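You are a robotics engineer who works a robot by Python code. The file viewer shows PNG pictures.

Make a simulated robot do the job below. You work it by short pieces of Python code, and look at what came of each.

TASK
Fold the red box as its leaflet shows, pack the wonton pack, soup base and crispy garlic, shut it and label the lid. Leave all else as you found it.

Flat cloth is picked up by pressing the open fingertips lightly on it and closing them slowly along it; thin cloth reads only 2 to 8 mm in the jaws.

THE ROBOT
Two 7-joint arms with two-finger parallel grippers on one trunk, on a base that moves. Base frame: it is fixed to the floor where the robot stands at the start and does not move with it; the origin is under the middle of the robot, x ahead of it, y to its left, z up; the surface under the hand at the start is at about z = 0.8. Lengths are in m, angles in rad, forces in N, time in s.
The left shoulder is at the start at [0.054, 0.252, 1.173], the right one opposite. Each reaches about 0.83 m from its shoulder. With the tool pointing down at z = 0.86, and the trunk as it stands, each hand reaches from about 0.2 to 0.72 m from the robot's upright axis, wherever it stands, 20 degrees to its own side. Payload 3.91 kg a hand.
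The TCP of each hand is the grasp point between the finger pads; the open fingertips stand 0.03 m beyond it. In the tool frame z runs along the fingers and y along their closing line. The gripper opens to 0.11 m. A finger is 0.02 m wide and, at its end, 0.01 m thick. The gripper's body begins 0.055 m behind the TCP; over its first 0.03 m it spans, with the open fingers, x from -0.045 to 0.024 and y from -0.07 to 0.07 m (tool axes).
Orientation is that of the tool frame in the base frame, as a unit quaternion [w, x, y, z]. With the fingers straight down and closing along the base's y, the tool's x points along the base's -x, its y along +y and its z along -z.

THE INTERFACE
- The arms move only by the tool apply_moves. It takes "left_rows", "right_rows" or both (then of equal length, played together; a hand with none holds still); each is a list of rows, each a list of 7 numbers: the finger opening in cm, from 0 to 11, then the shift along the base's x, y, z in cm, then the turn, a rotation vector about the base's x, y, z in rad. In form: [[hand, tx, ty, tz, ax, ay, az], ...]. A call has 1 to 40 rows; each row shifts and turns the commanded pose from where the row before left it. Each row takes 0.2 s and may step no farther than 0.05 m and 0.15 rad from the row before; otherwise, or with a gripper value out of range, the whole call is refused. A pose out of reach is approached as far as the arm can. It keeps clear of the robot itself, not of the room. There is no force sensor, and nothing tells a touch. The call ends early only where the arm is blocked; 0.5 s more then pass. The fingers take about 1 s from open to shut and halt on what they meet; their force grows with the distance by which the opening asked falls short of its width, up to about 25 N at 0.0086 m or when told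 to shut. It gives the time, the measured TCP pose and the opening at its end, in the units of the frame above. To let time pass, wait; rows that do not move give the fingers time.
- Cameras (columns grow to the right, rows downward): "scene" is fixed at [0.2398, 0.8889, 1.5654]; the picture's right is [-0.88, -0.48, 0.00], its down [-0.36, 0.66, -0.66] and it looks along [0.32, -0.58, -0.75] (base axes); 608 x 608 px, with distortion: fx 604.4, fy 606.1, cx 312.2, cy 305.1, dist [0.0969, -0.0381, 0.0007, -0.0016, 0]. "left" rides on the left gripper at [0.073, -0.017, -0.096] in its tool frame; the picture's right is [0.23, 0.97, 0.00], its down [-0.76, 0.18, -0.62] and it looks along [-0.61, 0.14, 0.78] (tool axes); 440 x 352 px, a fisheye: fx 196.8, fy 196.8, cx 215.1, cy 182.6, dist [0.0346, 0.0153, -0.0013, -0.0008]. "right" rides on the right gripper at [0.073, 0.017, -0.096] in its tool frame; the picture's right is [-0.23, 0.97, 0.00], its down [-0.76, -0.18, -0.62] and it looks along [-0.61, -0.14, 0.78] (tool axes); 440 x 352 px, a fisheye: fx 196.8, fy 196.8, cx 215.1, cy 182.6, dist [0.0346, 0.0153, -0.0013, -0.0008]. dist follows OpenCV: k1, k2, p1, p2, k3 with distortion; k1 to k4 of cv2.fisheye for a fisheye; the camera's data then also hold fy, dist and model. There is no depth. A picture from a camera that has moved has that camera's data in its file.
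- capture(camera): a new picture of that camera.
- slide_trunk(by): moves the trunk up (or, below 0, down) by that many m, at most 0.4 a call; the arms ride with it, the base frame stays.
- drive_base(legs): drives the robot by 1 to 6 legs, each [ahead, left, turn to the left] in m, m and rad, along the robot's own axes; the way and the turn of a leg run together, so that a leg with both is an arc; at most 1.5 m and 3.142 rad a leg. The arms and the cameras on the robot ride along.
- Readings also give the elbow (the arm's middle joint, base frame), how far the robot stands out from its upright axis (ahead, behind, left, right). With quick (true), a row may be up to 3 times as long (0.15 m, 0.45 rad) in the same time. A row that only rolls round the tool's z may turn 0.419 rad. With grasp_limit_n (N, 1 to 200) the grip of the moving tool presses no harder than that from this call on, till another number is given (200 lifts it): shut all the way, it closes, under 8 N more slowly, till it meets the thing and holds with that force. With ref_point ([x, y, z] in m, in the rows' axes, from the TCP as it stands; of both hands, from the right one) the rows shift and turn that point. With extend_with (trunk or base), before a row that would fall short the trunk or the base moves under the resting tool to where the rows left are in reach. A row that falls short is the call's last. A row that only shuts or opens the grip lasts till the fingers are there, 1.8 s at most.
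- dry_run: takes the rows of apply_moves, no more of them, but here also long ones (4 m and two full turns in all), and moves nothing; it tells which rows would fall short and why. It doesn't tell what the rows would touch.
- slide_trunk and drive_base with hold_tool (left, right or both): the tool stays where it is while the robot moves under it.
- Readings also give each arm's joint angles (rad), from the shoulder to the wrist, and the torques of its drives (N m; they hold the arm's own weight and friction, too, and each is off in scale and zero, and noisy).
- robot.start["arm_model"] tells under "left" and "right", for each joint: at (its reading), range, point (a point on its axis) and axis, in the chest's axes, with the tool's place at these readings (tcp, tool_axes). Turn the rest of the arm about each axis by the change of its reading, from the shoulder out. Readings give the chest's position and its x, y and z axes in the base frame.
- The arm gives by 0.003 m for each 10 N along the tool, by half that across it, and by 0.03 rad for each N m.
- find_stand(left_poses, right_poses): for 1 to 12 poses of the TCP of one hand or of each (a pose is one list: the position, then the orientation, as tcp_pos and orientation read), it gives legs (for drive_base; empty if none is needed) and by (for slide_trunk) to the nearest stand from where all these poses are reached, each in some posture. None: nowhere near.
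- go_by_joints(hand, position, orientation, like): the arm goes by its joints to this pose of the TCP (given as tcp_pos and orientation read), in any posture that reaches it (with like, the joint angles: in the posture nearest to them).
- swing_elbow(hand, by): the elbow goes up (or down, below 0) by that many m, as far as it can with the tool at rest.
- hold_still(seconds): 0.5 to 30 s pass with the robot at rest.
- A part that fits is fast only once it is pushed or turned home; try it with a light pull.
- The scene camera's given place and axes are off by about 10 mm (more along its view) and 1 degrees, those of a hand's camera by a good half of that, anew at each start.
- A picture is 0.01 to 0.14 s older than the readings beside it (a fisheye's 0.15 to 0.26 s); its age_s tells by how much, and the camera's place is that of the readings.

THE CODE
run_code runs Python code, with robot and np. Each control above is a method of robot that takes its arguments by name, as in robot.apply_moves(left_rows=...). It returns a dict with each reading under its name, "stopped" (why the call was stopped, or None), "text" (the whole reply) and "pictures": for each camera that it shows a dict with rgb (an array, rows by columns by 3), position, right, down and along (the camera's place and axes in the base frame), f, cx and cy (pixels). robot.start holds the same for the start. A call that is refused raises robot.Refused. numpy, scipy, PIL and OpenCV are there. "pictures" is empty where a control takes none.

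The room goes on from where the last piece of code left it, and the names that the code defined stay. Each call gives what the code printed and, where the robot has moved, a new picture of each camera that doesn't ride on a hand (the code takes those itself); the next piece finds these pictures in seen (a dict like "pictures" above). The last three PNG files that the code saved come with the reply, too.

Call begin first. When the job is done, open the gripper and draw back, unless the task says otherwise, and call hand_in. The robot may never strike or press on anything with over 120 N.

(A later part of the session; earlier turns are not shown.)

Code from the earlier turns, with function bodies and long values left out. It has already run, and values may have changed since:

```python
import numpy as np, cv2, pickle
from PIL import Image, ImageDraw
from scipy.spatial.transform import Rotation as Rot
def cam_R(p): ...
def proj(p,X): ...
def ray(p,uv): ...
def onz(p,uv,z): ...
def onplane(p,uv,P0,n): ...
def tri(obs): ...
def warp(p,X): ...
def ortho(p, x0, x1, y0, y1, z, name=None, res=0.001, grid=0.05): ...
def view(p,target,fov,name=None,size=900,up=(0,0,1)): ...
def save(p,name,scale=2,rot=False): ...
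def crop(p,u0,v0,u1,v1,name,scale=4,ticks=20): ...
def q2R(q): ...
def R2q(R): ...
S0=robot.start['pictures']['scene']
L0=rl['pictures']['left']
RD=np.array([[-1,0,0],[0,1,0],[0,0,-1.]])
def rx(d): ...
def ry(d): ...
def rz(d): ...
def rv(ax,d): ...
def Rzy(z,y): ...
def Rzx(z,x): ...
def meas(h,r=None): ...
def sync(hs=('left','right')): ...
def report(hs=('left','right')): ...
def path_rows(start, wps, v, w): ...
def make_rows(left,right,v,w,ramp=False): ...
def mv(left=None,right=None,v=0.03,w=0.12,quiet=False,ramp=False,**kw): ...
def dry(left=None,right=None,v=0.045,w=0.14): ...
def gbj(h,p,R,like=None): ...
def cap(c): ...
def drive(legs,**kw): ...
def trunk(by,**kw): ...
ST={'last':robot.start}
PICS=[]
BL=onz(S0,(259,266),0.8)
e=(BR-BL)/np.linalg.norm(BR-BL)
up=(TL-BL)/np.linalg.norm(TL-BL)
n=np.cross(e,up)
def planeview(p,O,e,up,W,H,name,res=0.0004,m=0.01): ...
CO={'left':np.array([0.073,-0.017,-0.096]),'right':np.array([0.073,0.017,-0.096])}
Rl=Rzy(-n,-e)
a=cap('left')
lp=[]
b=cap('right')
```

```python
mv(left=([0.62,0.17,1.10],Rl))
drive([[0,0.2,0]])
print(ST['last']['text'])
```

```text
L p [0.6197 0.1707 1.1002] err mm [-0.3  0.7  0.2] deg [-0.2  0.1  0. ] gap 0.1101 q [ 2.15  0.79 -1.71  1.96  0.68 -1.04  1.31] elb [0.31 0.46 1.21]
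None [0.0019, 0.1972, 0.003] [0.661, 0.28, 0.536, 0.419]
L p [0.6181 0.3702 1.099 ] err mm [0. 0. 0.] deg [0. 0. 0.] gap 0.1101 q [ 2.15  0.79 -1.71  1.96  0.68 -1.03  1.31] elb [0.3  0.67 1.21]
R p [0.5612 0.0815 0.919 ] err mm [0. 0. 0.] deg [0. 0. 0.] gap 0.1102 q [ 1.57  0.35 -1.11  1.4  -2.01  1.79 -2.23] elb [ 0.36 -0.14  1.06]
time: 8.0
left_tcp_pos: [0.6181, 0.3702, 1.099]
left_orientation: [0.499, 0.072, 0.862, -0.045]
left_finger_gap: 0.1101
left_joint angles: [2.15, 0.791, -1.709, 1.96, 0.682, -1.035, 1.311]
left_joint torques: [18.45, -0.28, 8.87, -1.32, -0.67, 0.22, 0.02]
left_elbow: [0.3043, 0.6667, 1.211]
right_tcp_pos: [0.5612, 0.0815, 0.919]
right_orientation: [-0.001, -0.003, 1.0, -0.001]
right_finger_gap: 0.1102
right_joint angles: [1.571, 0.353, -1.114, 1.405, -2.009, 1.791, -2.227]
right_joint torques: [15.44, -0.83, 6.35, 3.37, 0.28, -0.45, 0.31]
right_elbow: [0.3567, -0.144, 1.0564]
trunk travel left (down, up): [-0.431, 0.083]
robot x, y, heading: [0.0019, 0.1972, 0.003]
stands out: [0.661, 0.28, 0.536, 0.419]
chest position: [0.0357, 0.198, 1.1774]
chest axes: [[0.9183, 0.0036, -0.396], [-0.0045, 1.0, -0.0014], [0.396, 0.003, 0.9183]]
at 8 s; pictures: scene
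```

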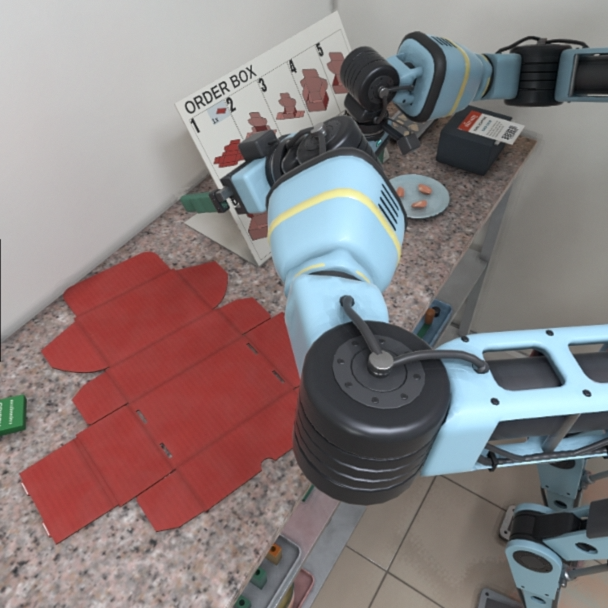

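```python
mv(right=([0.53,0.06,1.05],RD))
lp=[]
for (u,v) in [(0.33,0.19),(0.36,0.085),(0.14,0.085)]:
    T=BL+e*u+up*v
    p=T+0.21*n-Rl@CO['right']
    print(p)
    r=dry(right=(p,Rl))
    if 'every row' in r['text']:
        mv(right=(p,Rl)); lp.append(cap('right')); print(ST['last']['stands out'])
for i,q in enumerate(lp): planeview(q,BL,e,up,0.46,0.3,'c%d.png'%i)
```

```text
R p [0.5301 0.0602 1.052 ] err mm [0.1 0.2 2. ] deg [ 0.  -0.2 -0.2] gap 0.1102 q [ 1.99  0.51 -1.37  1.58 -1.56  1.77 -2.06] elb [ 0.36 -0.19  1.18]
[ 0.66263076 -0.0827523   1.08481798]
every row is in reach
R p [ 0.6647 -0.0841  1.0846] err mm [ 2.1 -1.3 -0.2] deg [0.1 0.3 0. ] gap 0.1102 q [ 1.92  0.85 -1.45  1.8  -2.57  1.23 -1.88] elb [ 0.3  -0.29  1.16]
[0.705, 0.28, 0.535, 0.553]
[ 0.60588678 -0.10326441  0.99379944]
every row is in reach
R p [ 0.6046 -0.1031  0.995 ] err mm [-1.3  0.2  1.2] deg [ 0.1 -0.3  0.1] gap 0.1102 q [ 1.75  1.   -1.54  2.   -2.8   1.19 -1.68] elb [ 0.26 -0.32  1.12]
[0.661, 0.28, 0.535, 0.583]
[0.64386593 0.11343257 0.99379944]
every row is in reach
R p [0.6466 0.1108 0.9952] err mm [ 2.7 -2.6  1.4] deg [ 0.2 -0.2 -0.3] gap 0.1102 q [ 1.86  0.37 -1.66  1.66 -2.75  1.43 -1.5 ] elb [ 0.38 -0.15  1.13]
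[0.688, 0.28, 0.535, 0.407]
at 15 s; pictures: scene, c0.png, c1.png, c2.png
```

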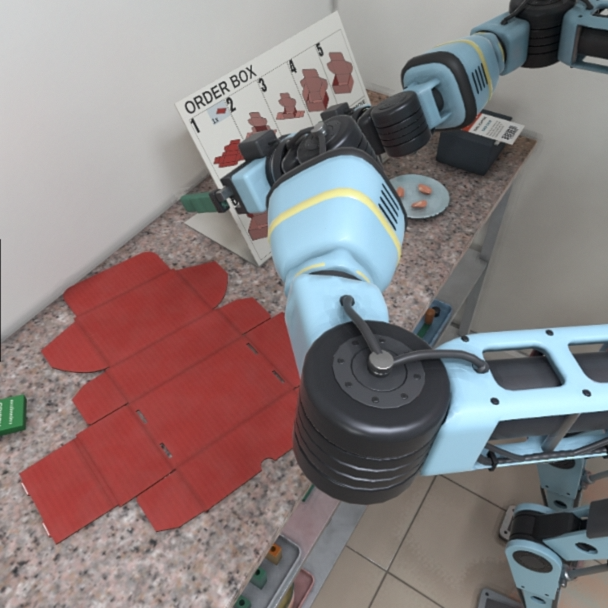

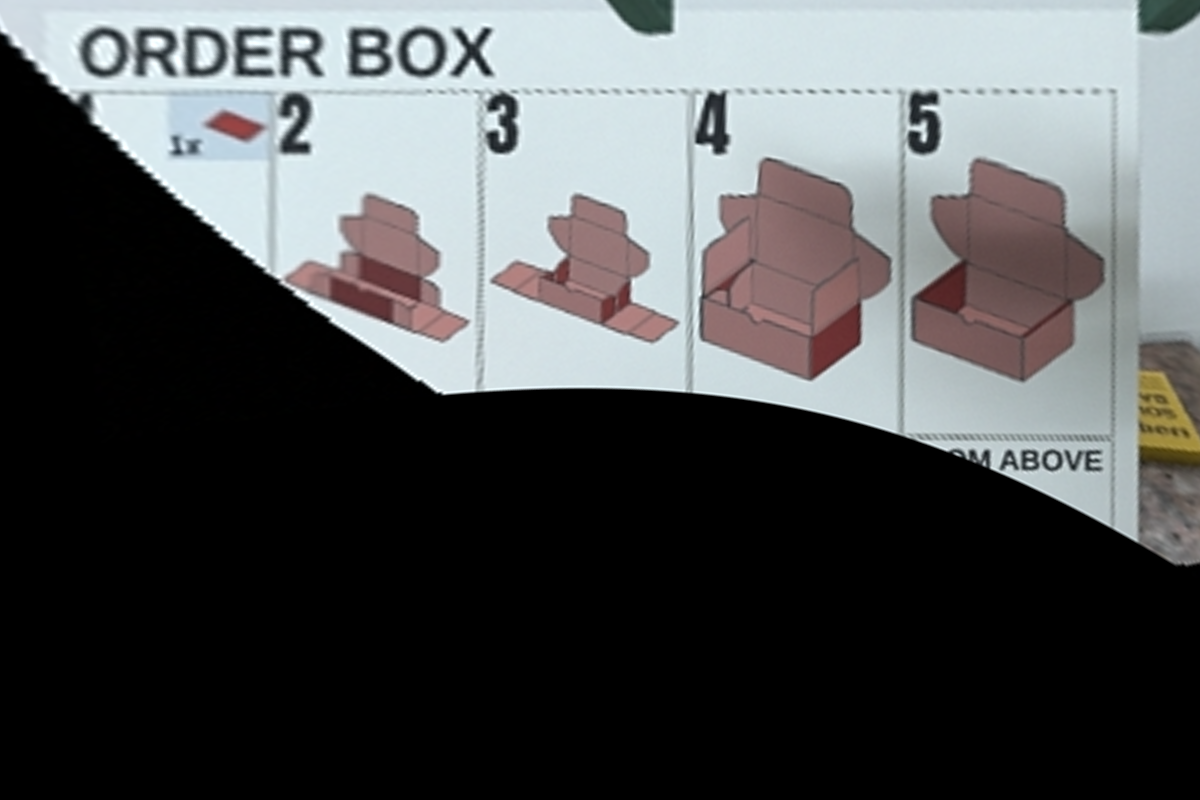

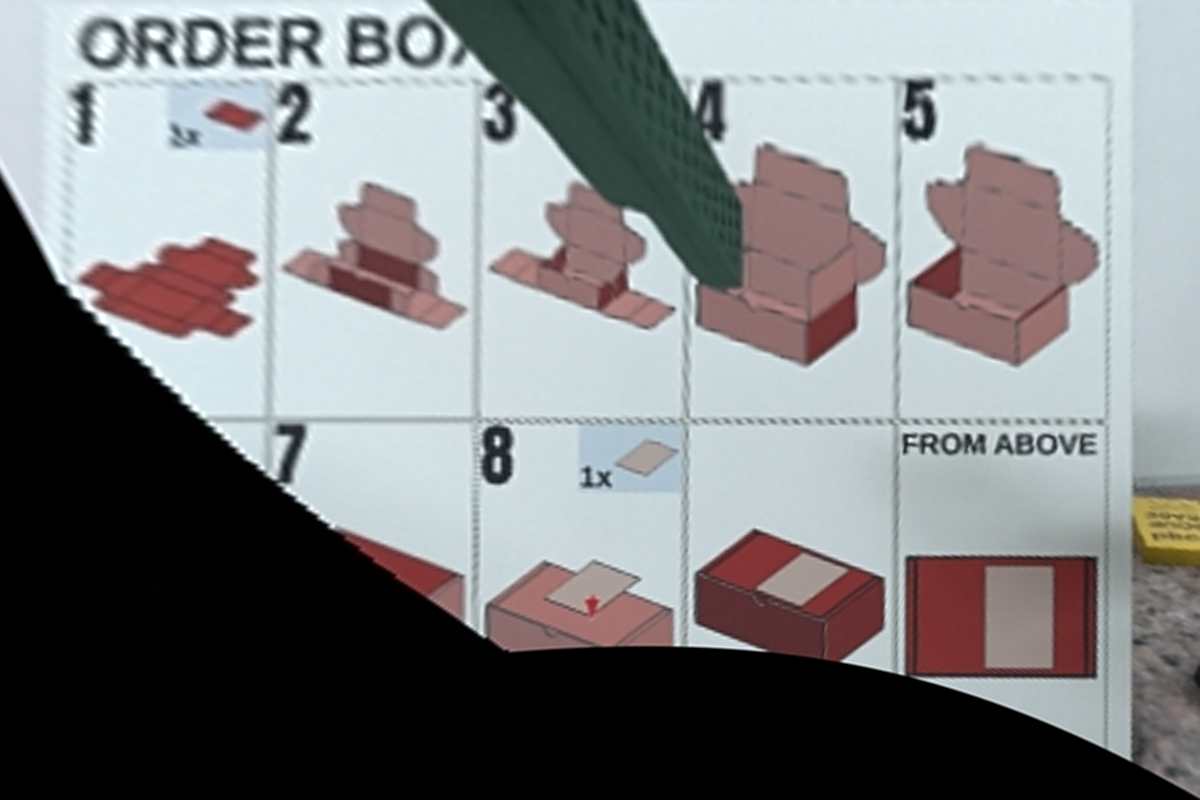

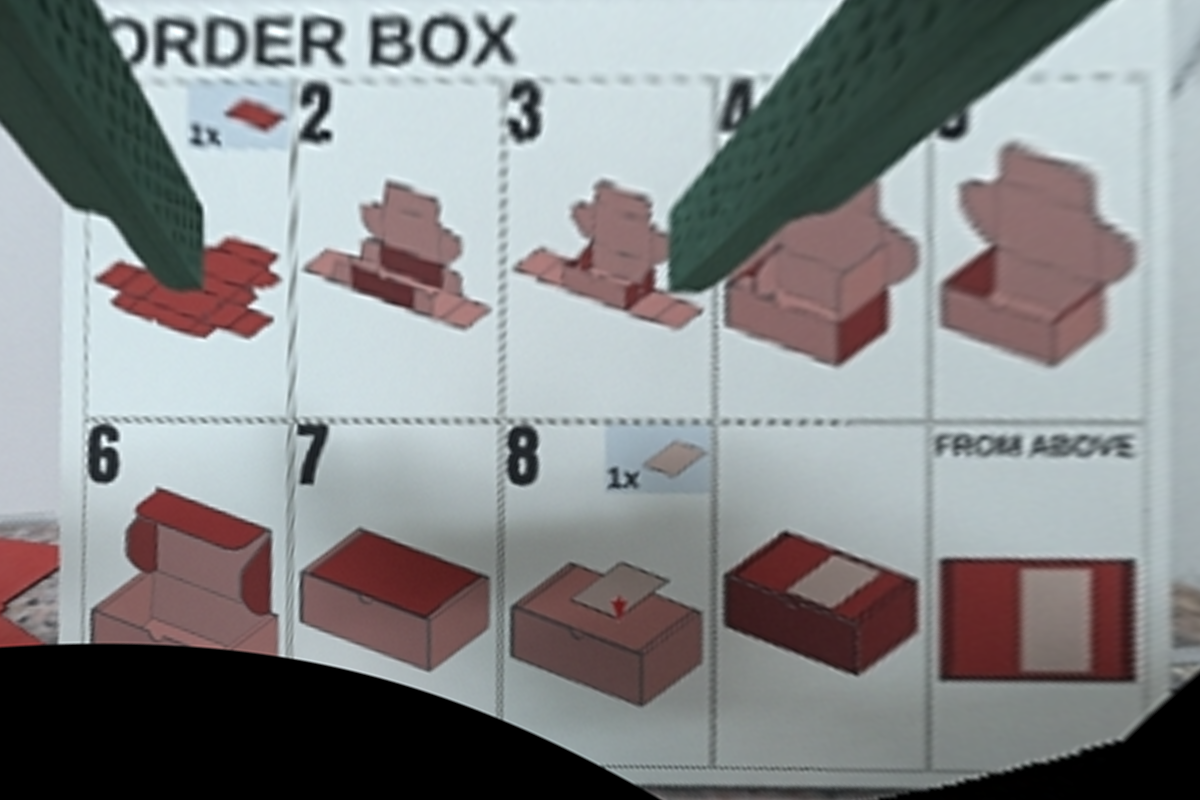

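```python
mv(right=[([0.58,0.08,1.08],Rl),([0.58,0.0,1.12],rx(-20)@ry(-20)@RD)])
print(ST['last']['stands out'])
a1=cap('right'); save(a1,'r.png',2,rot=True)
ortho(a1,0.3,1.0,-0.5,0.2,0.8,'o.png',res=0.0008)
```

```text
R p [ 0.5809 -0.0033  1.1198] err mm [ 0.9 -3.3 -0.2] deg [ 0.2  0.1 -0.1] gap 0.1102 q [ 2.21  0.53 -1.55  1.6  -1.84  1.82 -2.2 ] elb [ 0.35 -0.2   1.24]
[0.661, 0.28, 0.534, 0.461]
at 18 s; pictures: scene, r.png, o.png
```

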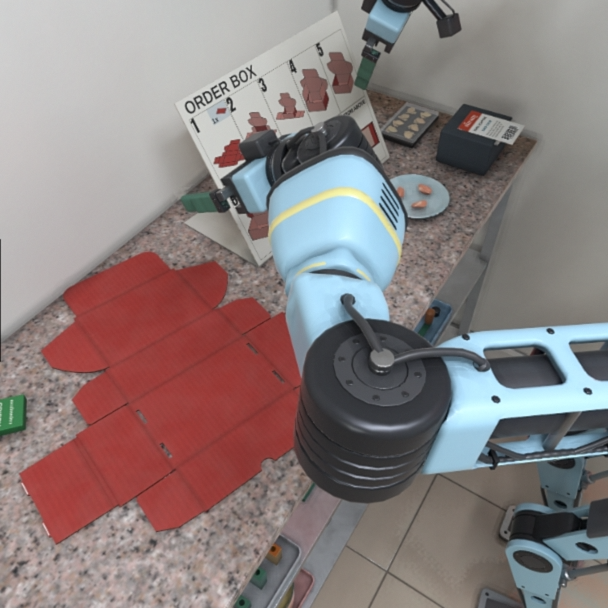

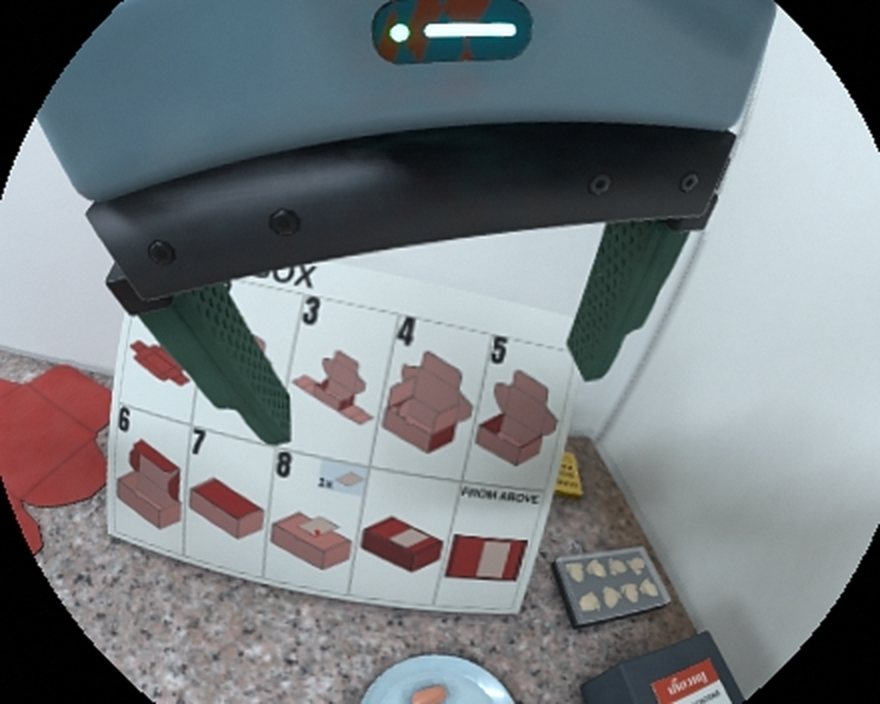

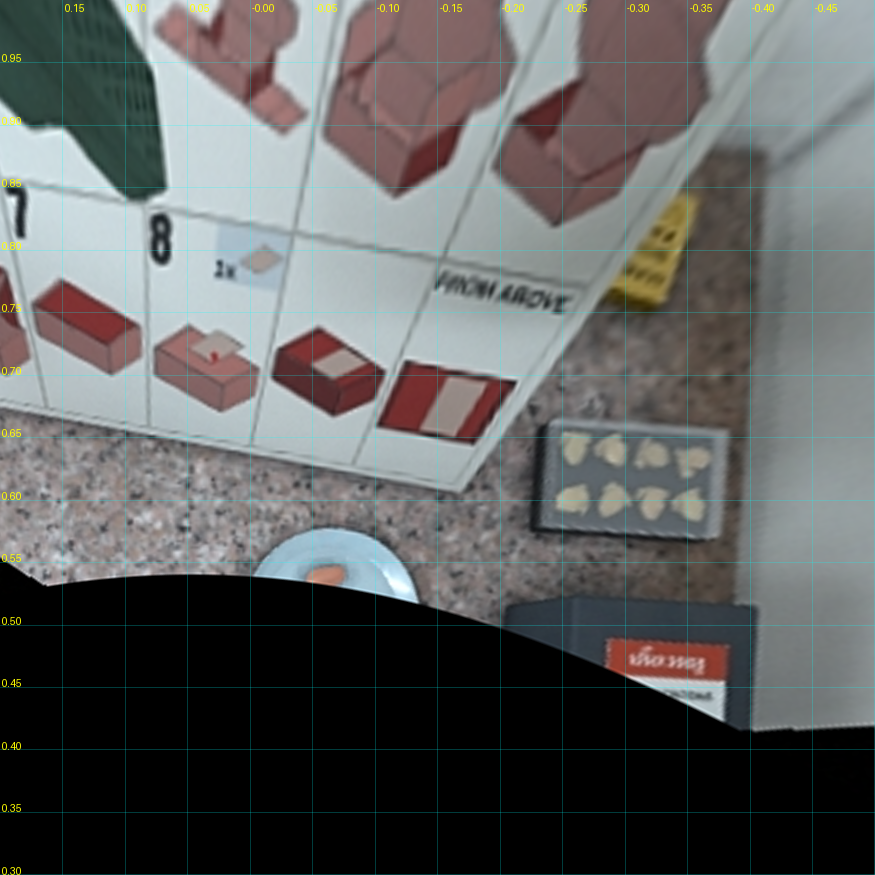

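```python
mv(left=([0.62,0.55,1.12],rx(20)@ry(-10)@RD))
print(ST['last']['stands out'])
a2=cap('left'); save(a2,'l.png',2,rot=True)
ortho(a2,0.2,1.1,0.1,1.4,0.8,'o.png',res=0.0012)
```

```text
L p [0.6201 0.5502 1.1176] err mm [ 0.1  0.2 -2.4] deg [ 0.1 -0.2 -0.4] gap 0.1101 q [ 2.33  0.66 -1.82  1.28  1.46 -1.66  0.52] elb [0.32 0.63 1.27]
[0.656, 0.28, 0.509, 0.461]
at 21 s; pictures: scene, l.png, o.png
```

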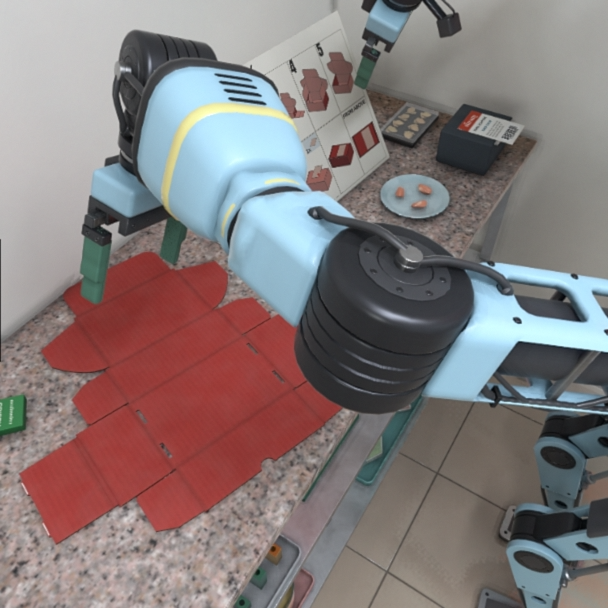

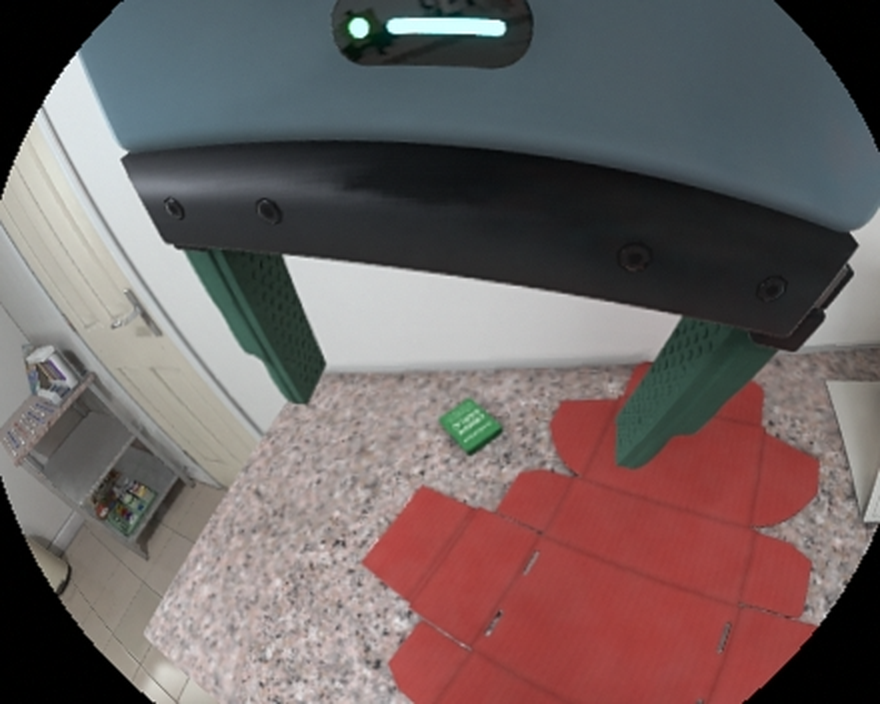

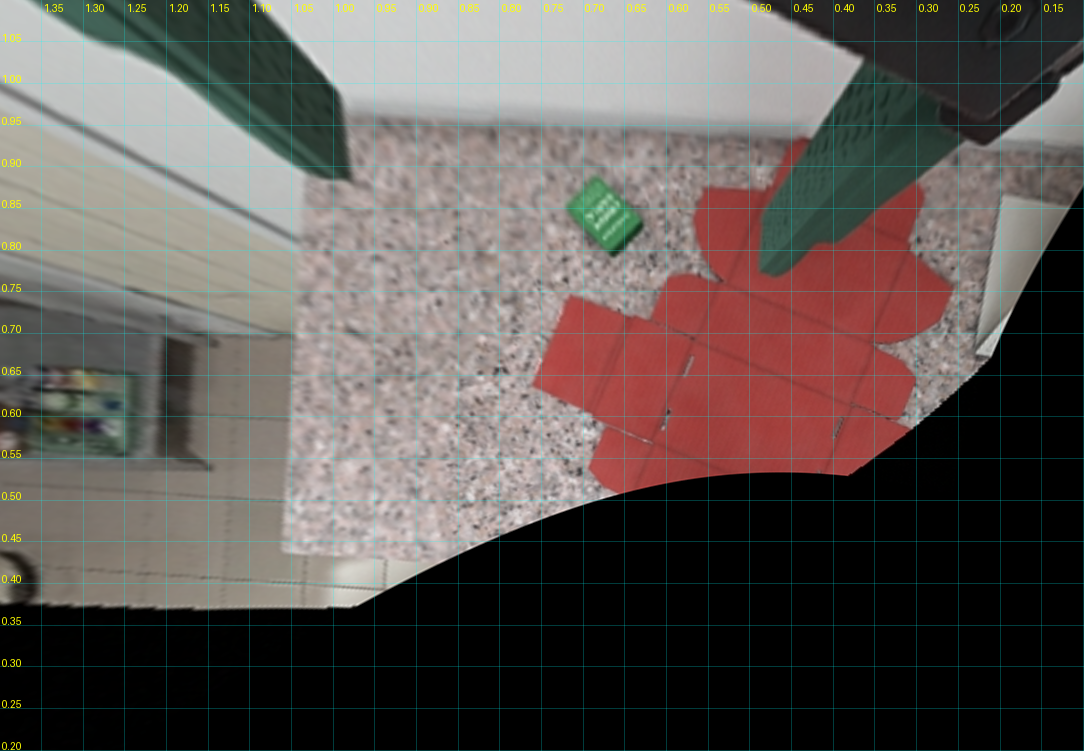

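```python
mv(left=([0.55,0.5,1.10],RD),right=([0.55,0.0,1.10],RD))
drive([[0,0.33,0]])
cal=[]
for (pl,Rl_,pr,Rr_) in [([0.55,0.80,1.03],ry(10)@RD,[0.55,0.30,1.03],ry(10)@RD),
                    ([0.60,0.72,1.00],rz(-40)@RD,[0.58,0.30,1.00],rz(40)@RD),
                    ([0.58,0.80,0.95],rz(20)@ry(-10)@RD,[0.56,0.22,0.95],rz(-20)@ry(10)@RD),
                    ([0.60,0.85,1.05],rx(-20)@RD,[0.58,0.25,1.05],rx(20)@RD)]:
    mv(left=(pl,Rl_),right=(pr,Rr_)); robot.hold_still(seconds=0.5)
    ST['last']=robot.hold_still(seconds=0.5)
    cal.append(cap('left')); cal.append(cap('right'))
Image.fromarray(np.vstack([np.hstack([cal[i]['rgb'][::-1,::-1] for i in range(j,8,2)]) for j in (0,1)])).save('c.png')
report()
```

```text
L p [0.55   0.5003 1.102 ] err mm [0.  0.3 2. ] deg [0.2 0.1 0. ] gap 0.1101 q [ 2.26  0.8  -1.67  1.47  1.76 -1.7   0.67] elb [0.29 0.67 1.25]
R p [ 0.5505 -0.0013  1.1028] err mm [ 0.5 -1.3  2.8] deg [-0.  -0.1 -0.2] gap 0.1102 q [ 2.14  0.61 -1.48  1.48 -1.44  1.77 -2.24] elb [ 0.34 -0.22  1.23]
None [-0.0023, 0.5328, -0.002] [0.605, 0.28, 0.539, 0.488]
L p [0.5517 0.8358 1.1014] err mm [0. 0. 0.] deg [0. 0. 0.] gap 0.1101 q [ 2.26  0.8  -1.67  1.47  1.76 -1.71  0.67] elb [0.3  1.   1.25]
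R p [0.5475 0.3333 1.1028] err mm [0. 0. 0.] deg [0. 0. 0.] gap 0.1102 q [ 2.14  0.61 -1.48  1.48 -1.45  1.77 -2.24] elb [0.34 0.12 1.23]
L p [0.5508 0.8    1.0308] err mm [0.8 0.  0.8] deg [ 0.  -0.   0.2] gap 0.1101 q [ 2.12  0.68 -1.68  1.38  1.8  -1.71  0.7 ] elb [0.33 0.97 1.21]
R p [0.5517 0.2998 1.0287] err mm [ 1.7 -0.2 -1.3] deg [ 0.1 -0.1 -0.2] gap 0.1102 q [ 2.01  0.62 -1.52  1.36 -1.43  1.78 -2.38] elb [0.34 0.11 1.19]
L p [0.5997 0.7205 1.0016] err mm [-0.3  0.5  1.6] deg [-0.2  0.1  0.1] gap 0.1101 q [ 2.05  0.48 -1.67  1.26  1.66 -1.54  0.08] elb [0.36 0.91 1.2 ]
R p [0.5787 0.3007 1.0044] err mm [-1.3  0.7  4.4] deg [-0.4  1.1 -3.6] gap 0.1102 q [ 1.96  0.63 -1.5   1.39 -1.58  1.65 -3.02] elb [0.34 0.11 1.18]
L p [0.5794 0.7999 0.9516] err mm [-0.6 -0.1  1.6] deg [-0.1  0.1 -0. ] gap 0.1101 q [ 2.02  0.74 -1.76  1.56  1.45 -1.35  1.19] elb [0.32 0.99 1.18]
R p [0.5577 0.2182 0.952 ] err mm [-2.3 -1.8  2. ] deg [-0.1  0.9 -3.8] gap 0.1102 q [ 1.85  0.76 -1.49  1.3  -1.5   1.66 -2.18] elb [0.31 0.07 1.15]
L p [0.6011 0.85   1.0526] err mm [ 1.1 -0.   2.6] deg [-0.3 -0.3  0.1] gap 0.1101 q [ 2.03  0.79 -1.52  1.18  1.9  -1.54  0.4 ] elb [0.31 1.01 1.19]
R p [0.579  0.2495 1.0537] err mm [-1.  -0.5  3.7] deg [ 0.3  1.9 -3.5] gap 0.1102 q [ 1.92  0.8  -1.32  1.33 -1.34  1.6  -2.53] elb [0.3  0.06 1.17]
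L p [0.6011 0.8502 1.0526] err mm [1.1 0.2 2.6] deg [-0.3 -0.3  0.1] gap 0.1101 q [ 2.03  0.79 -1.52  1.18  1.9  -1.54  0.4 ] elb [0.31 1.   1.19]
R p [0.579  0.2497 1.0538] err mm [-1.  -0.3  3.8] deg [ 0.3  1.9 -3.5] gap 0.1102 q [ 1.92  0.8  -1.32  1.33 -1.34  1.6  -2.53] elb [0.3  0.06 1.17]
at 38 s; pictures: scene, c.png
```

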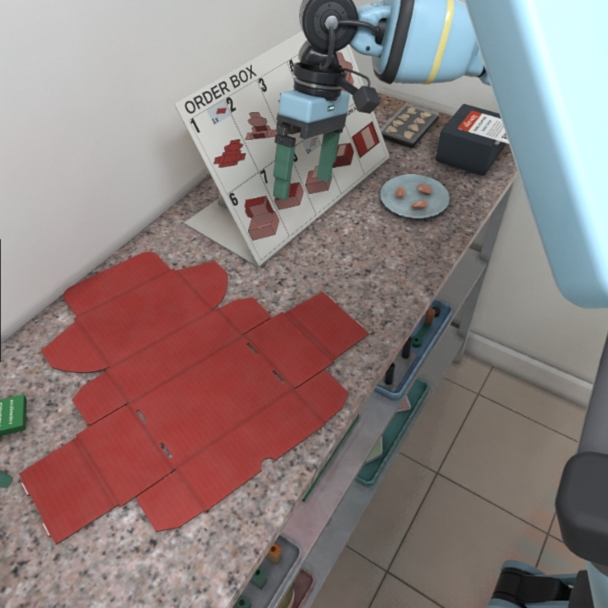

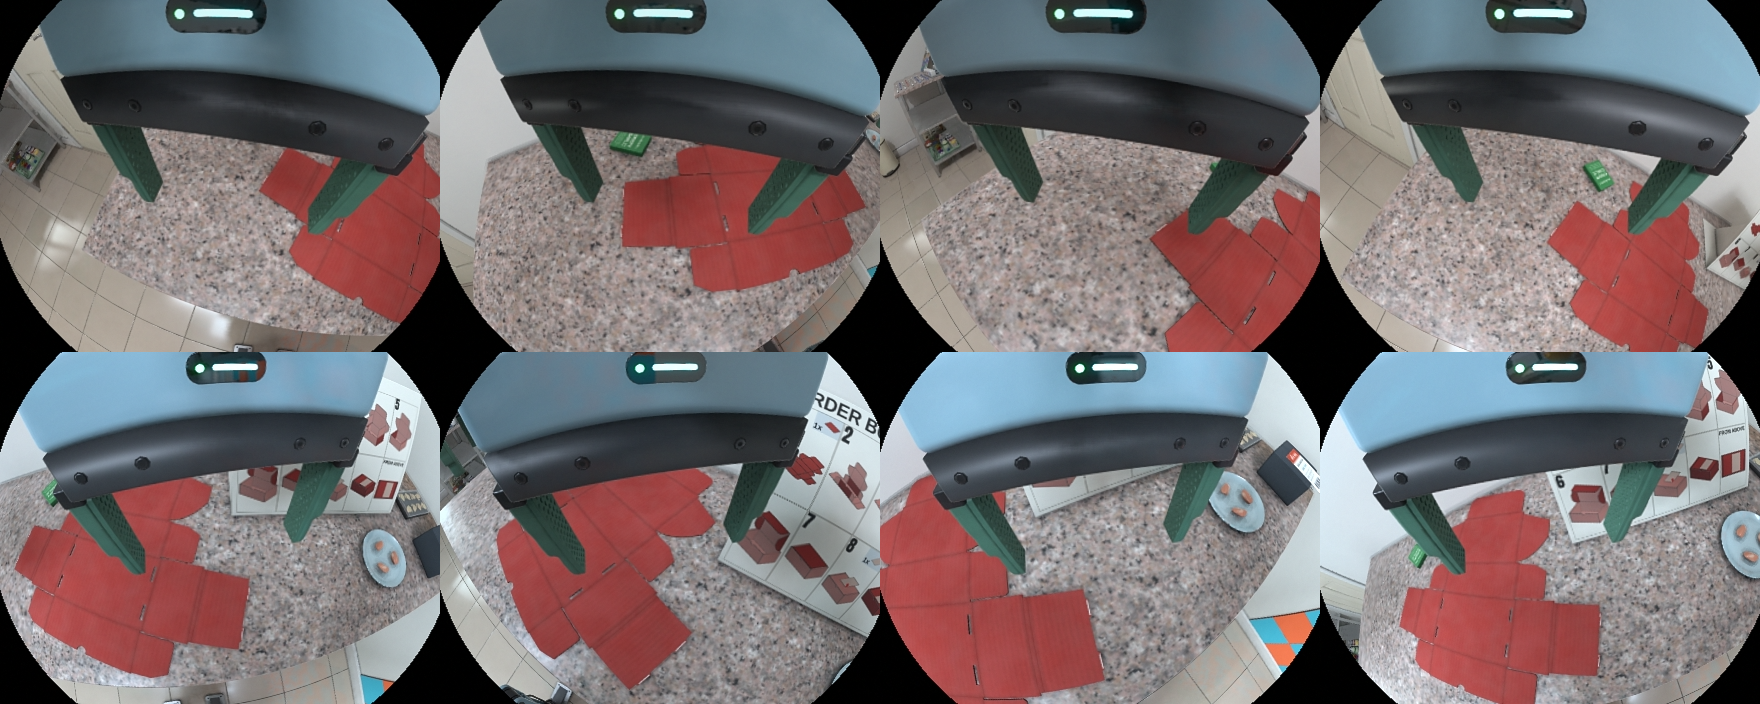

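```python
from scipy.optimize import least_squares
sync()
ST['last']=robot.hold_still(seconds=0.5)
S1=cap('scene')
S0['cam']='scene'
# masks of the gripper (open) from picture stability
def grip_mask(c):
    ims=np.array([p['rgb'] for p in PICS if p['cam']==c and p['gap']>0.1]).astype(float)
    m=np.ones(ims.shape[1:3],np.uint8)*255
    if c=='left':
        poly=[[(440,325),(375,228),(350,228),(350,226),(318,174),(290,148),(275,168),(297,224),(98,193),(133,142),(131,116),(92,132),(50,176),(8,228),(0,352),(440,352)]]
    else:
        poly=[[(440,300),(396,245),(387,212),(370,194),(333,146),(298,127),(292,158),(325,209),(140,238),(158,178),(146,159),(118,184),(78,238),(70,284),(50,352),(440,352)]]
    cv2.fillPoly(m,[np.array(poly[0],np.int32)],0)
    m[ims.max(axis=(0,3))<25]=0
    return cv2.erode(m,np.ones((7,7),np.uint8))
MASK={c:grip_mask(c) for c in ('left','right')}; MASK['scene']=np.ones((608,608),np.uint8)*255
MASK['scene'][:230,360:]=0
Image.fromarray(np.hstack([cal[0]['rgb']*(MASK['left'][...,None]>0),cal[1]['rgb']*(MASK['right'][...,None]>0)])).save('c.png')
CAL={'left':np.zeros(6),'right':np.zeros(6),'scene':np.zeros(6)}
def fix(p,cal=None):
    c=(cal or CAL)[p['cam']]; R=cam_R(p); q=dict(p)
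    U,_,Vt=np.linalg.svd(R); R=U@Vt
    q['position']=p['position']+c[:3]@R
    R2=Rot.from_rotvec(c[3:]).as_matrix()@R
    q['right'],q['down'],q['along']=R2
    return q
def orthogray(p,z,x0=0.38,x1=0.95,y0=-0.1,y1=1.05,res=0.0015):
    xs=np.arange(x1,x0,-res); ys=np.arange(y1,y0,-res); A,B=np.meshgrid(xs,ys,indexing='ij'); X=np.stack([A,B,np.full_like(A,z)],-1)
    m=proj(p,X).astype(np.float32)
    im=cv2.remap(p['rgb'],m[...,0],m[...,1],cv2.INTER_CUBIC); mk=cv2.remap(MASK[p['cam']],m[...,0],m[...,1],cv2.INTER_NEAREST)>0
    if p['cam']!='scene':
        d=X-p['position']; dist=np.linalg.norm(d,axis=-1); mk&=(dist**2/np.abs(d[...,2])<0.8)
    mk&=~((A>0.58)&(B<0.27))
    g=im.astype(np.float32).mean(-1); g=cv2.GaussianBlur(g,(0,0),1.0)-cv2.GaussianBlur(g,(0,0),6)
    return g,mk,X
def matches(ps,z,cal,S=30,H=14,thr=0.6):
    fs=[fix(p,cal) for p in ps]; O=[orthogray(f,z) for f in fs]; out=[]
    for i in range(len(ps)):
        for j in range(i+1,len(ps)):
            gi,mi,X=O[i]; gj,mj,_=O[j]
            for r in range(H,gi.shape[0]-H,16):
                for c in range(H,gi.shape[1]-H,16):
                    if not (mi[r-H:r+H+1,c-H:c+H+1].all() and mj[r-H:r+H+1,c-H:c+H+1].all()): continue
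                    t=gi[r-H:r+H+1,c-H:c+H+1]
                    if t.std()<5: continue
                    r0=max(0,r-H-S); c0=max(0,c-H-S); s=gj[r0:r+H+S+1,c0:c+H+S+1]
                    M=cv2.matchTemplate(s,t,cv2.TM_CCOEFF_NORMED); _,mx,_,(u,v)=cv2.minMaxLoc(M)
                    if mx<thr or u in(0,M.shape[1]-1) or v in (0,M.shape[0]-1): continue
                    du=(M[v,u-1]-M[v,u+1])/(2*(M[v,u-1]-2*mx+M[v,u+1])); dv=(M[v-1,u]-M[v+1,u])/(2*(M[v-1,u]-2*mx+M[v+1,u]))
                    Xi=X[r,c]; Xj=Xi-np.array([(r0+v+dv+H-r),(c0+u+du+H-c),0])*0.0015
                    out.append((i,j,*proj(fs[i],Xi),*proj(fs[j],Xj)))
    return np.array(out)
ps=[S0]+cal+[a2]
M=matches(ps,0.8,CAL); print(M.shape)
def solve(ps,M,x0):
    I=M[:,0].astype(int); J=M[:,1].astype(int)
    def res(x):
        cal={'left':x[0:6],'right':x[6:12],'scene':x[12:18]}; z=x[18]
        A=np.zeros((len(M),3)); B=A.copy()
        for k,p in enumerate(ps):
            f=fix(p,cal)
            if (I==k).any(): A[I==k]=onz(f,M[I==k,2:4],z)
            if (J==k).any(): B[J==k]=onz(f,M[J==k,4:6],z)
        pr=np.r_[x[0:3]/0.006,x[3:6]/0.01,x[6:9]/0.006,x[9:12]/0.01,x[12:15]/0.015,x[15:18]/0.02]
        return np.r_[((A-B)[:,:2]/0.001).ravel(),pr]
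    s=least_squares(res,x0,loss='soft_l1',x_scale=0.01); r=s.fun[:2*len(M)].reshape(-1,2)
    print('median err mm',np.median(np.linalg.norm(r,axis=1)),'z',s.x[18]); return s.x,r
x,r=solve(ps,M,np.r_[np.zeros(18),0.8]); print(x.round(4))
```

```text
(2287, 6)
median err mm 0.9035038190680773 z 0.8020252914051874
[ 0.0029  0.0087  0.006   0.0013 -0.0037 -0.0134 -0.0032  0.0034  0.0004 -0.0036 -0.0035  0.0025  0.0091 -0.0035  0.0019 -0.0097 -0.0085 -0.0089  0.802 ]
at 39 s; pictures: scene, c.png
```

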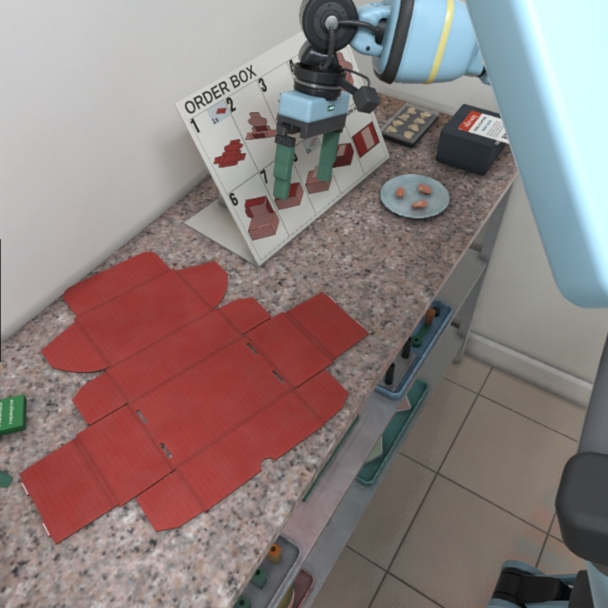

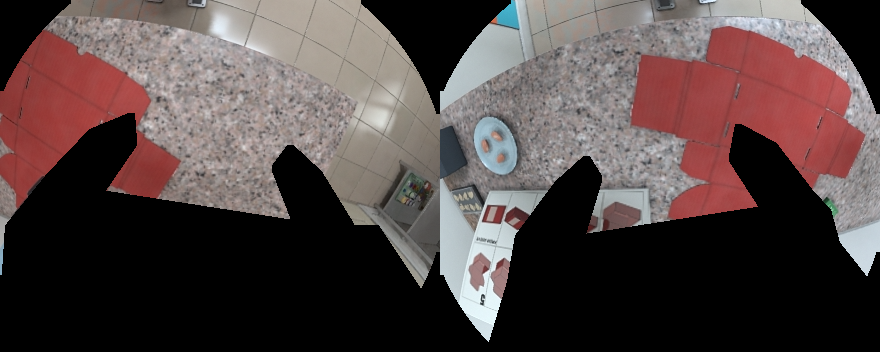

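```python
CAL={'left':x[0:6],'right':x[6:12],'scene':x[12:18]}
M=matches(ps,x[18],CAL,S=5,H=12,thr=0.65); print(M.shape)
x,r=solve(ps,M,x); print(x.round(4))
CAL={'left':x[0:6],'right':x[6:12],'scene':x[12:18]}; ZT=x[18]
for k in range(len(ps)):
    s=(M[:,0]==k); t=(M[:,1]==k); rr_=np.r_[r[s],-r[t]]; print(k,len(rr_),np.median(rr_,axis=0).round(2),np.median(np.linalg.norm(rr_,axis=1)).round(2))
def overlay(p,pts,name,scale=3,box=None,rot=False,lines=None):
    im=Image.fromarray(p['rgb']); W,H=im.size
    u0,v0,u1,v1=box or (0,0,W,H)
    im=im.crop((u0,v0,u1,v1)).resize((int((u1-u0)*scale),int((v1-v0)*scale)),Image.BICUBIC); dr=ImageDraw.Draw(im)
    def T(X): uv=proj(p,np.array(X)); return (uv-[u0,v0]+0.5)*scale
    if pts is not None:
        for u,v in T(pts).reshape(-1,2): dr.ellipse([u-2,v-2,u+2,v+2],fill=(255,255,0))
    for L in lines or []:
        L=np.array(L); LL=np.concatenate([np.linspace(L[i],L[i+1],10) for i in range(len(L)-1)]); uv=T(LL)
        for a_,b_ in zip(uv[:-1],uv[1:]):
            if min(a_.min(),b_.min())>-3000: dr.line([tuple(a_),tuple(b_)],fill=(0,255,255),width=1)
    if rot: im=im.rotate(180)
    im.save(name)
def tipbox(p):
    P,R=p['tool']; g=p['gap']/2; out=[]
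    for s in (1,-1):
        out.append([P+R@np.array(v) for v in [(0.01,s*g,-0.03),(0.01,s*g,0.03),(-0.01,s*g,0.03),(-0.01,s*g,-0.03)]])
        out.append([P+R@np.array(v) for v in [(0.01,s*g,0.03),(0.01,s*(g+0.01),0.03),(0.01,s*(g+0.01),-0.03)]])
    return out
overlay(fix(cal[0]),None,'c.png',4,(60,90,380,260),lines=tipbox(cal[0]))
overlay(fix(cal[1]),None,'c2.png',4,(60,90,380,260),lines=tipbox(cal[1]))
ortho(fix(S0),0.38,0.98,0.2,0.82,ZT+0.002,'o.png',res=0.0005)
```

```text
(2360, 6)
median err mm 0.8833554303534078 z 0.801997027014102
[ 0.003   0.0086  0.0059  0.0016 -0.0033 -0.0134 -0.0033  0.0036  0.0005 -0.004  -0.0037  0.0027  0.0097 -0.0034  0.0019 -0.0099 -0.0079 -0.009   0.802 ]
0 694 [-0.02  0.  ] 0.64
1 524 [-0.03  0.83] 1.01
2 498 [ 0.14 -0.53] 0.86
3 581 [-0.01 -0.33] 0.83
4 304 [ 0.12 -0.23] 0.58
5 465 [-0.45 -0.14] 0.9
6 261 [-0.14  0.25] 0.58
7 560 [ 0.96 -0.06] 1.11
8 380 [-0.03  0.76] 0.87
9 453 [-0.69 -0.06] 1.03
at 39 s; pictures: c.png, c2.png, o.png
```

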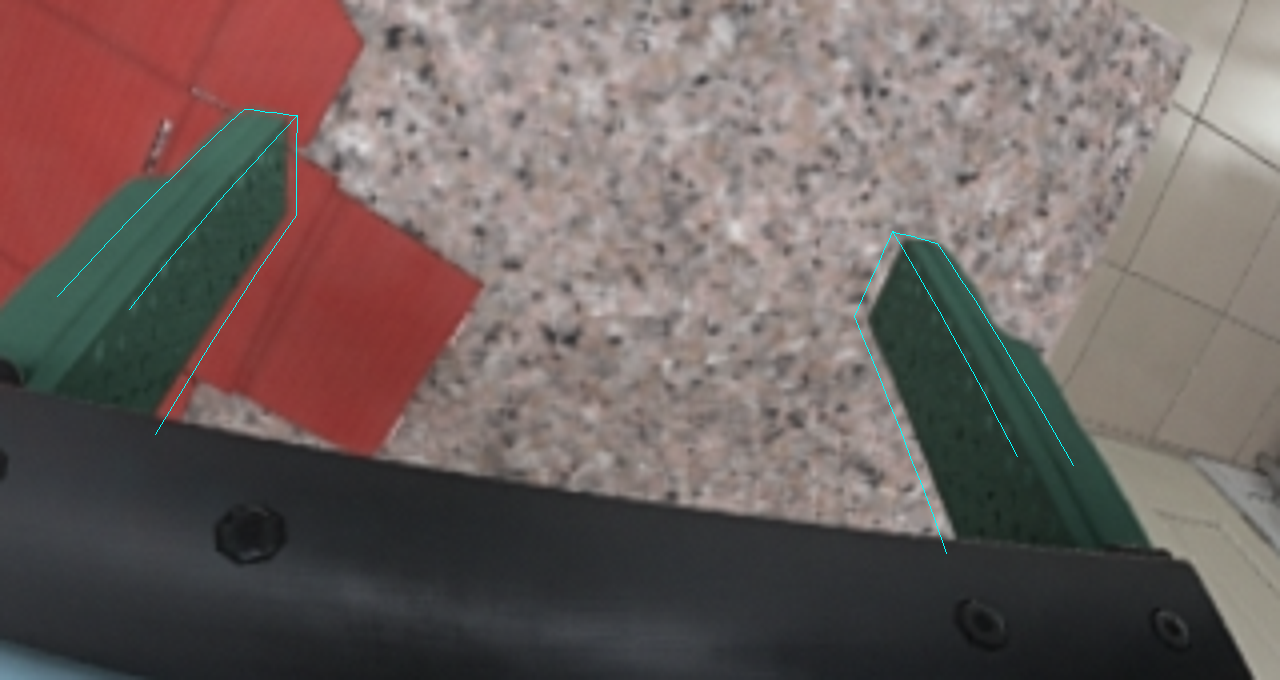

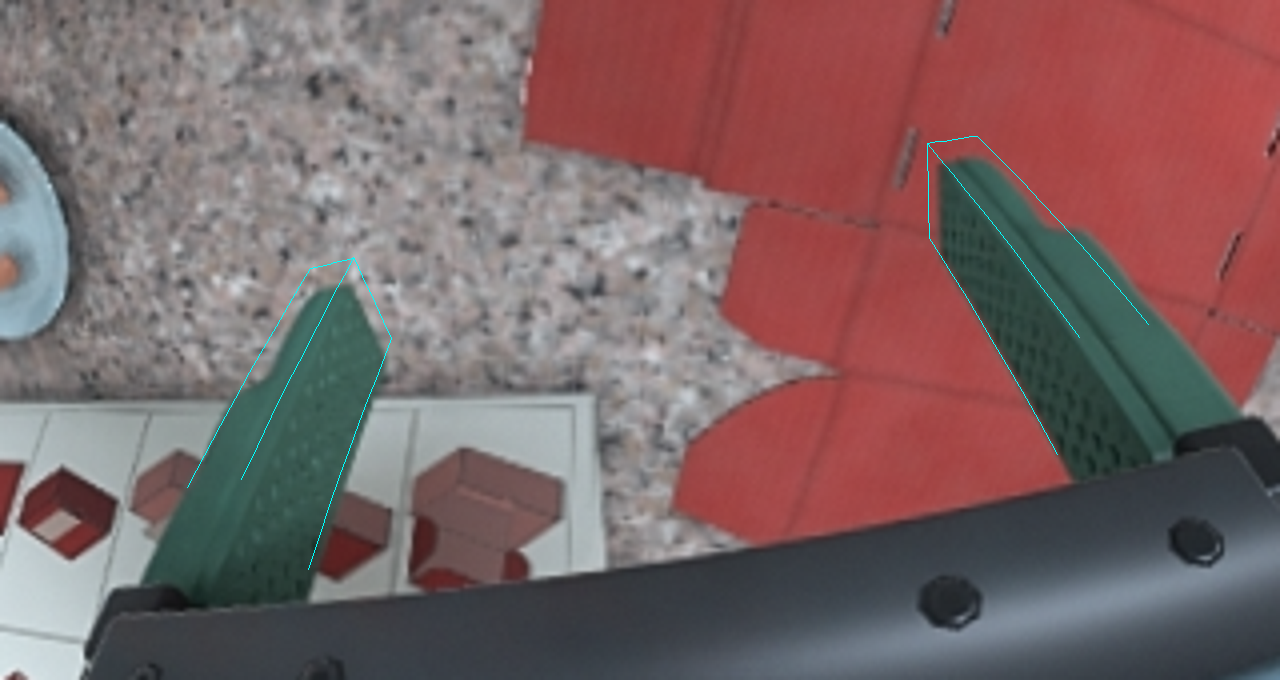

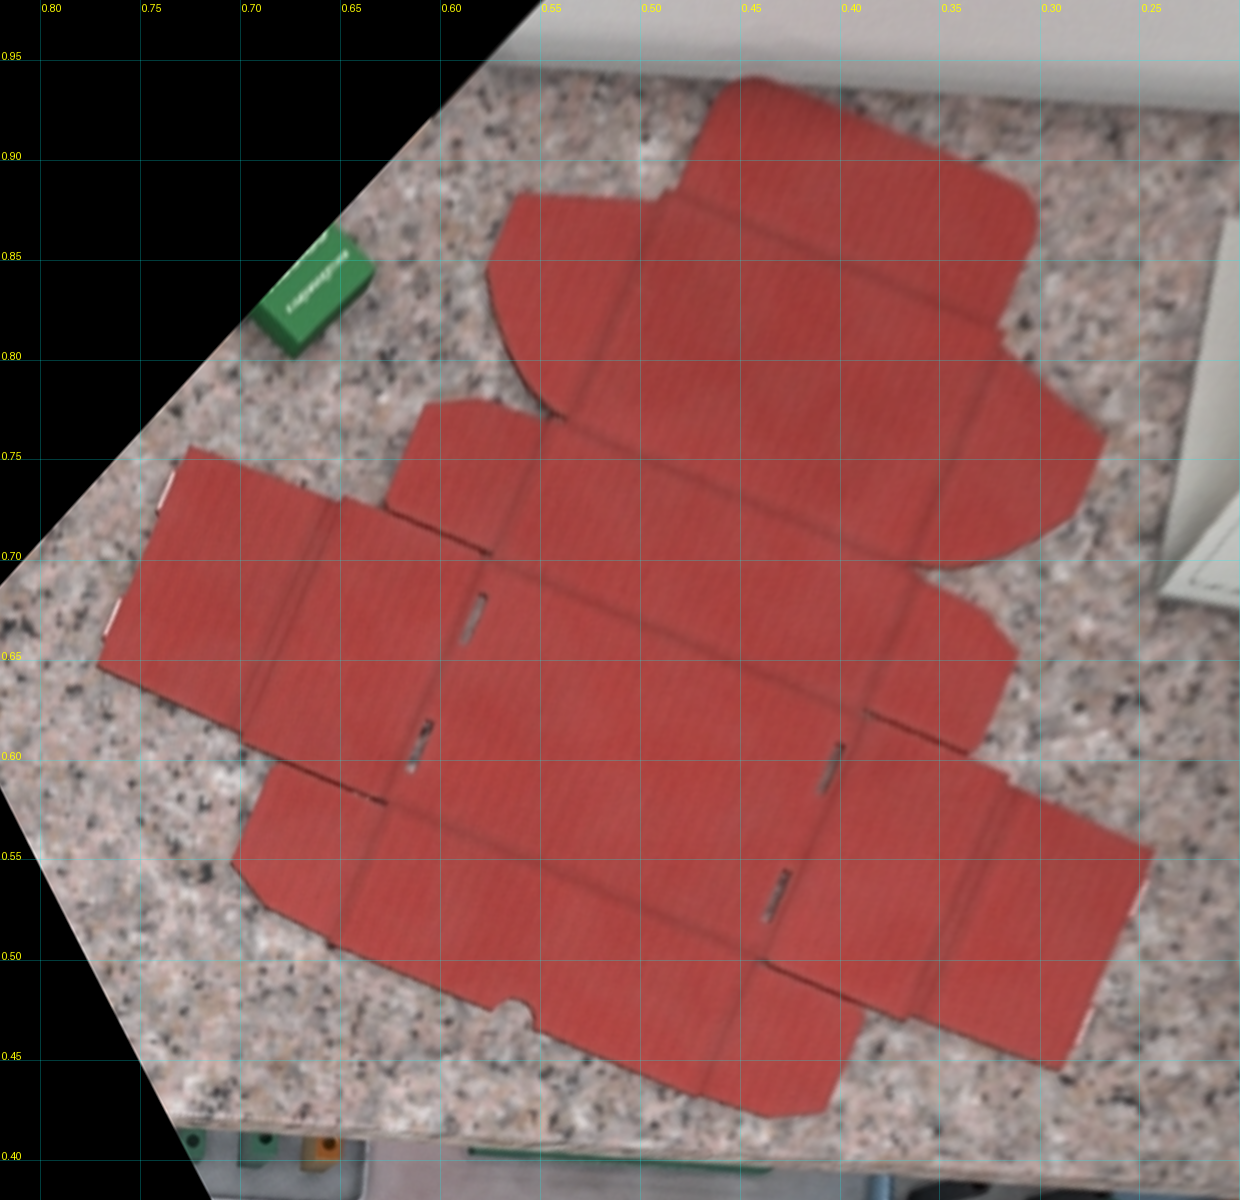

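```python
BOX=dict(o=np.array([0.600,0.5075,ZT]),yaw=-22.0)
def BR_(): return rz(BOX['yaw'])
def W(p): return BOX['o']+np.asarray(p,float)@BR_().T
def Bx(P): return (np.asarray(P,float)-BOX['o'])@BR_()
def bortho(p,name,z=0.002,a=(-0.17,0.36),b=(-0.28,0.28),res=0.0005,grid=0.02,lines=None):
    xs=np.arange(a[1],a[0],-res); ys=np.arange(b[1],b[0],-res); A,B=np.meshgrid(xs,ys,indexing='ij')
    im=Image.fromarray(warp(p,W(np.stack([A,B,np.full_like(A,z)],-1)))); dr=ImageDraw.Draw(im,'RGBA')
    if grid:
        for x_ in np.arange(np.ceil(a[0]/grid)*grid,a[1],grid):
            v=(a[1]-x_)/res; dr.line([(0,v),(im.width,v)],fill=(0,255,255,45)); dr.text((2,v-10),'%d'%round(x_*1000),fill=(255,255,0,255))
        for y_ in np.arange(np.ceil(b[0]/grid)*grid,b[1],grid):
            u=(b[1]-y_)/res; dr.line([(u,0),(u,im.height)],fill=(0,255,255,45)); dr.text((u+2,2),'%d'%round(y_*1000),fill=(255,255,0,255))
    for L in lines or []: dr.line([((b[1]-q[1])/res,(a[1]-q[0])/res) for q in L],fill=(255,255,0,200))
    im.save(name)
bortho(fix(S0),'o.png')
bortho(fix(cal[3]),'c.png',a=(-0.17,0.2),b=(-0.28,0.05),res=0.0004)
```

```text
at 39 s; pictures: o.png, c.png
```

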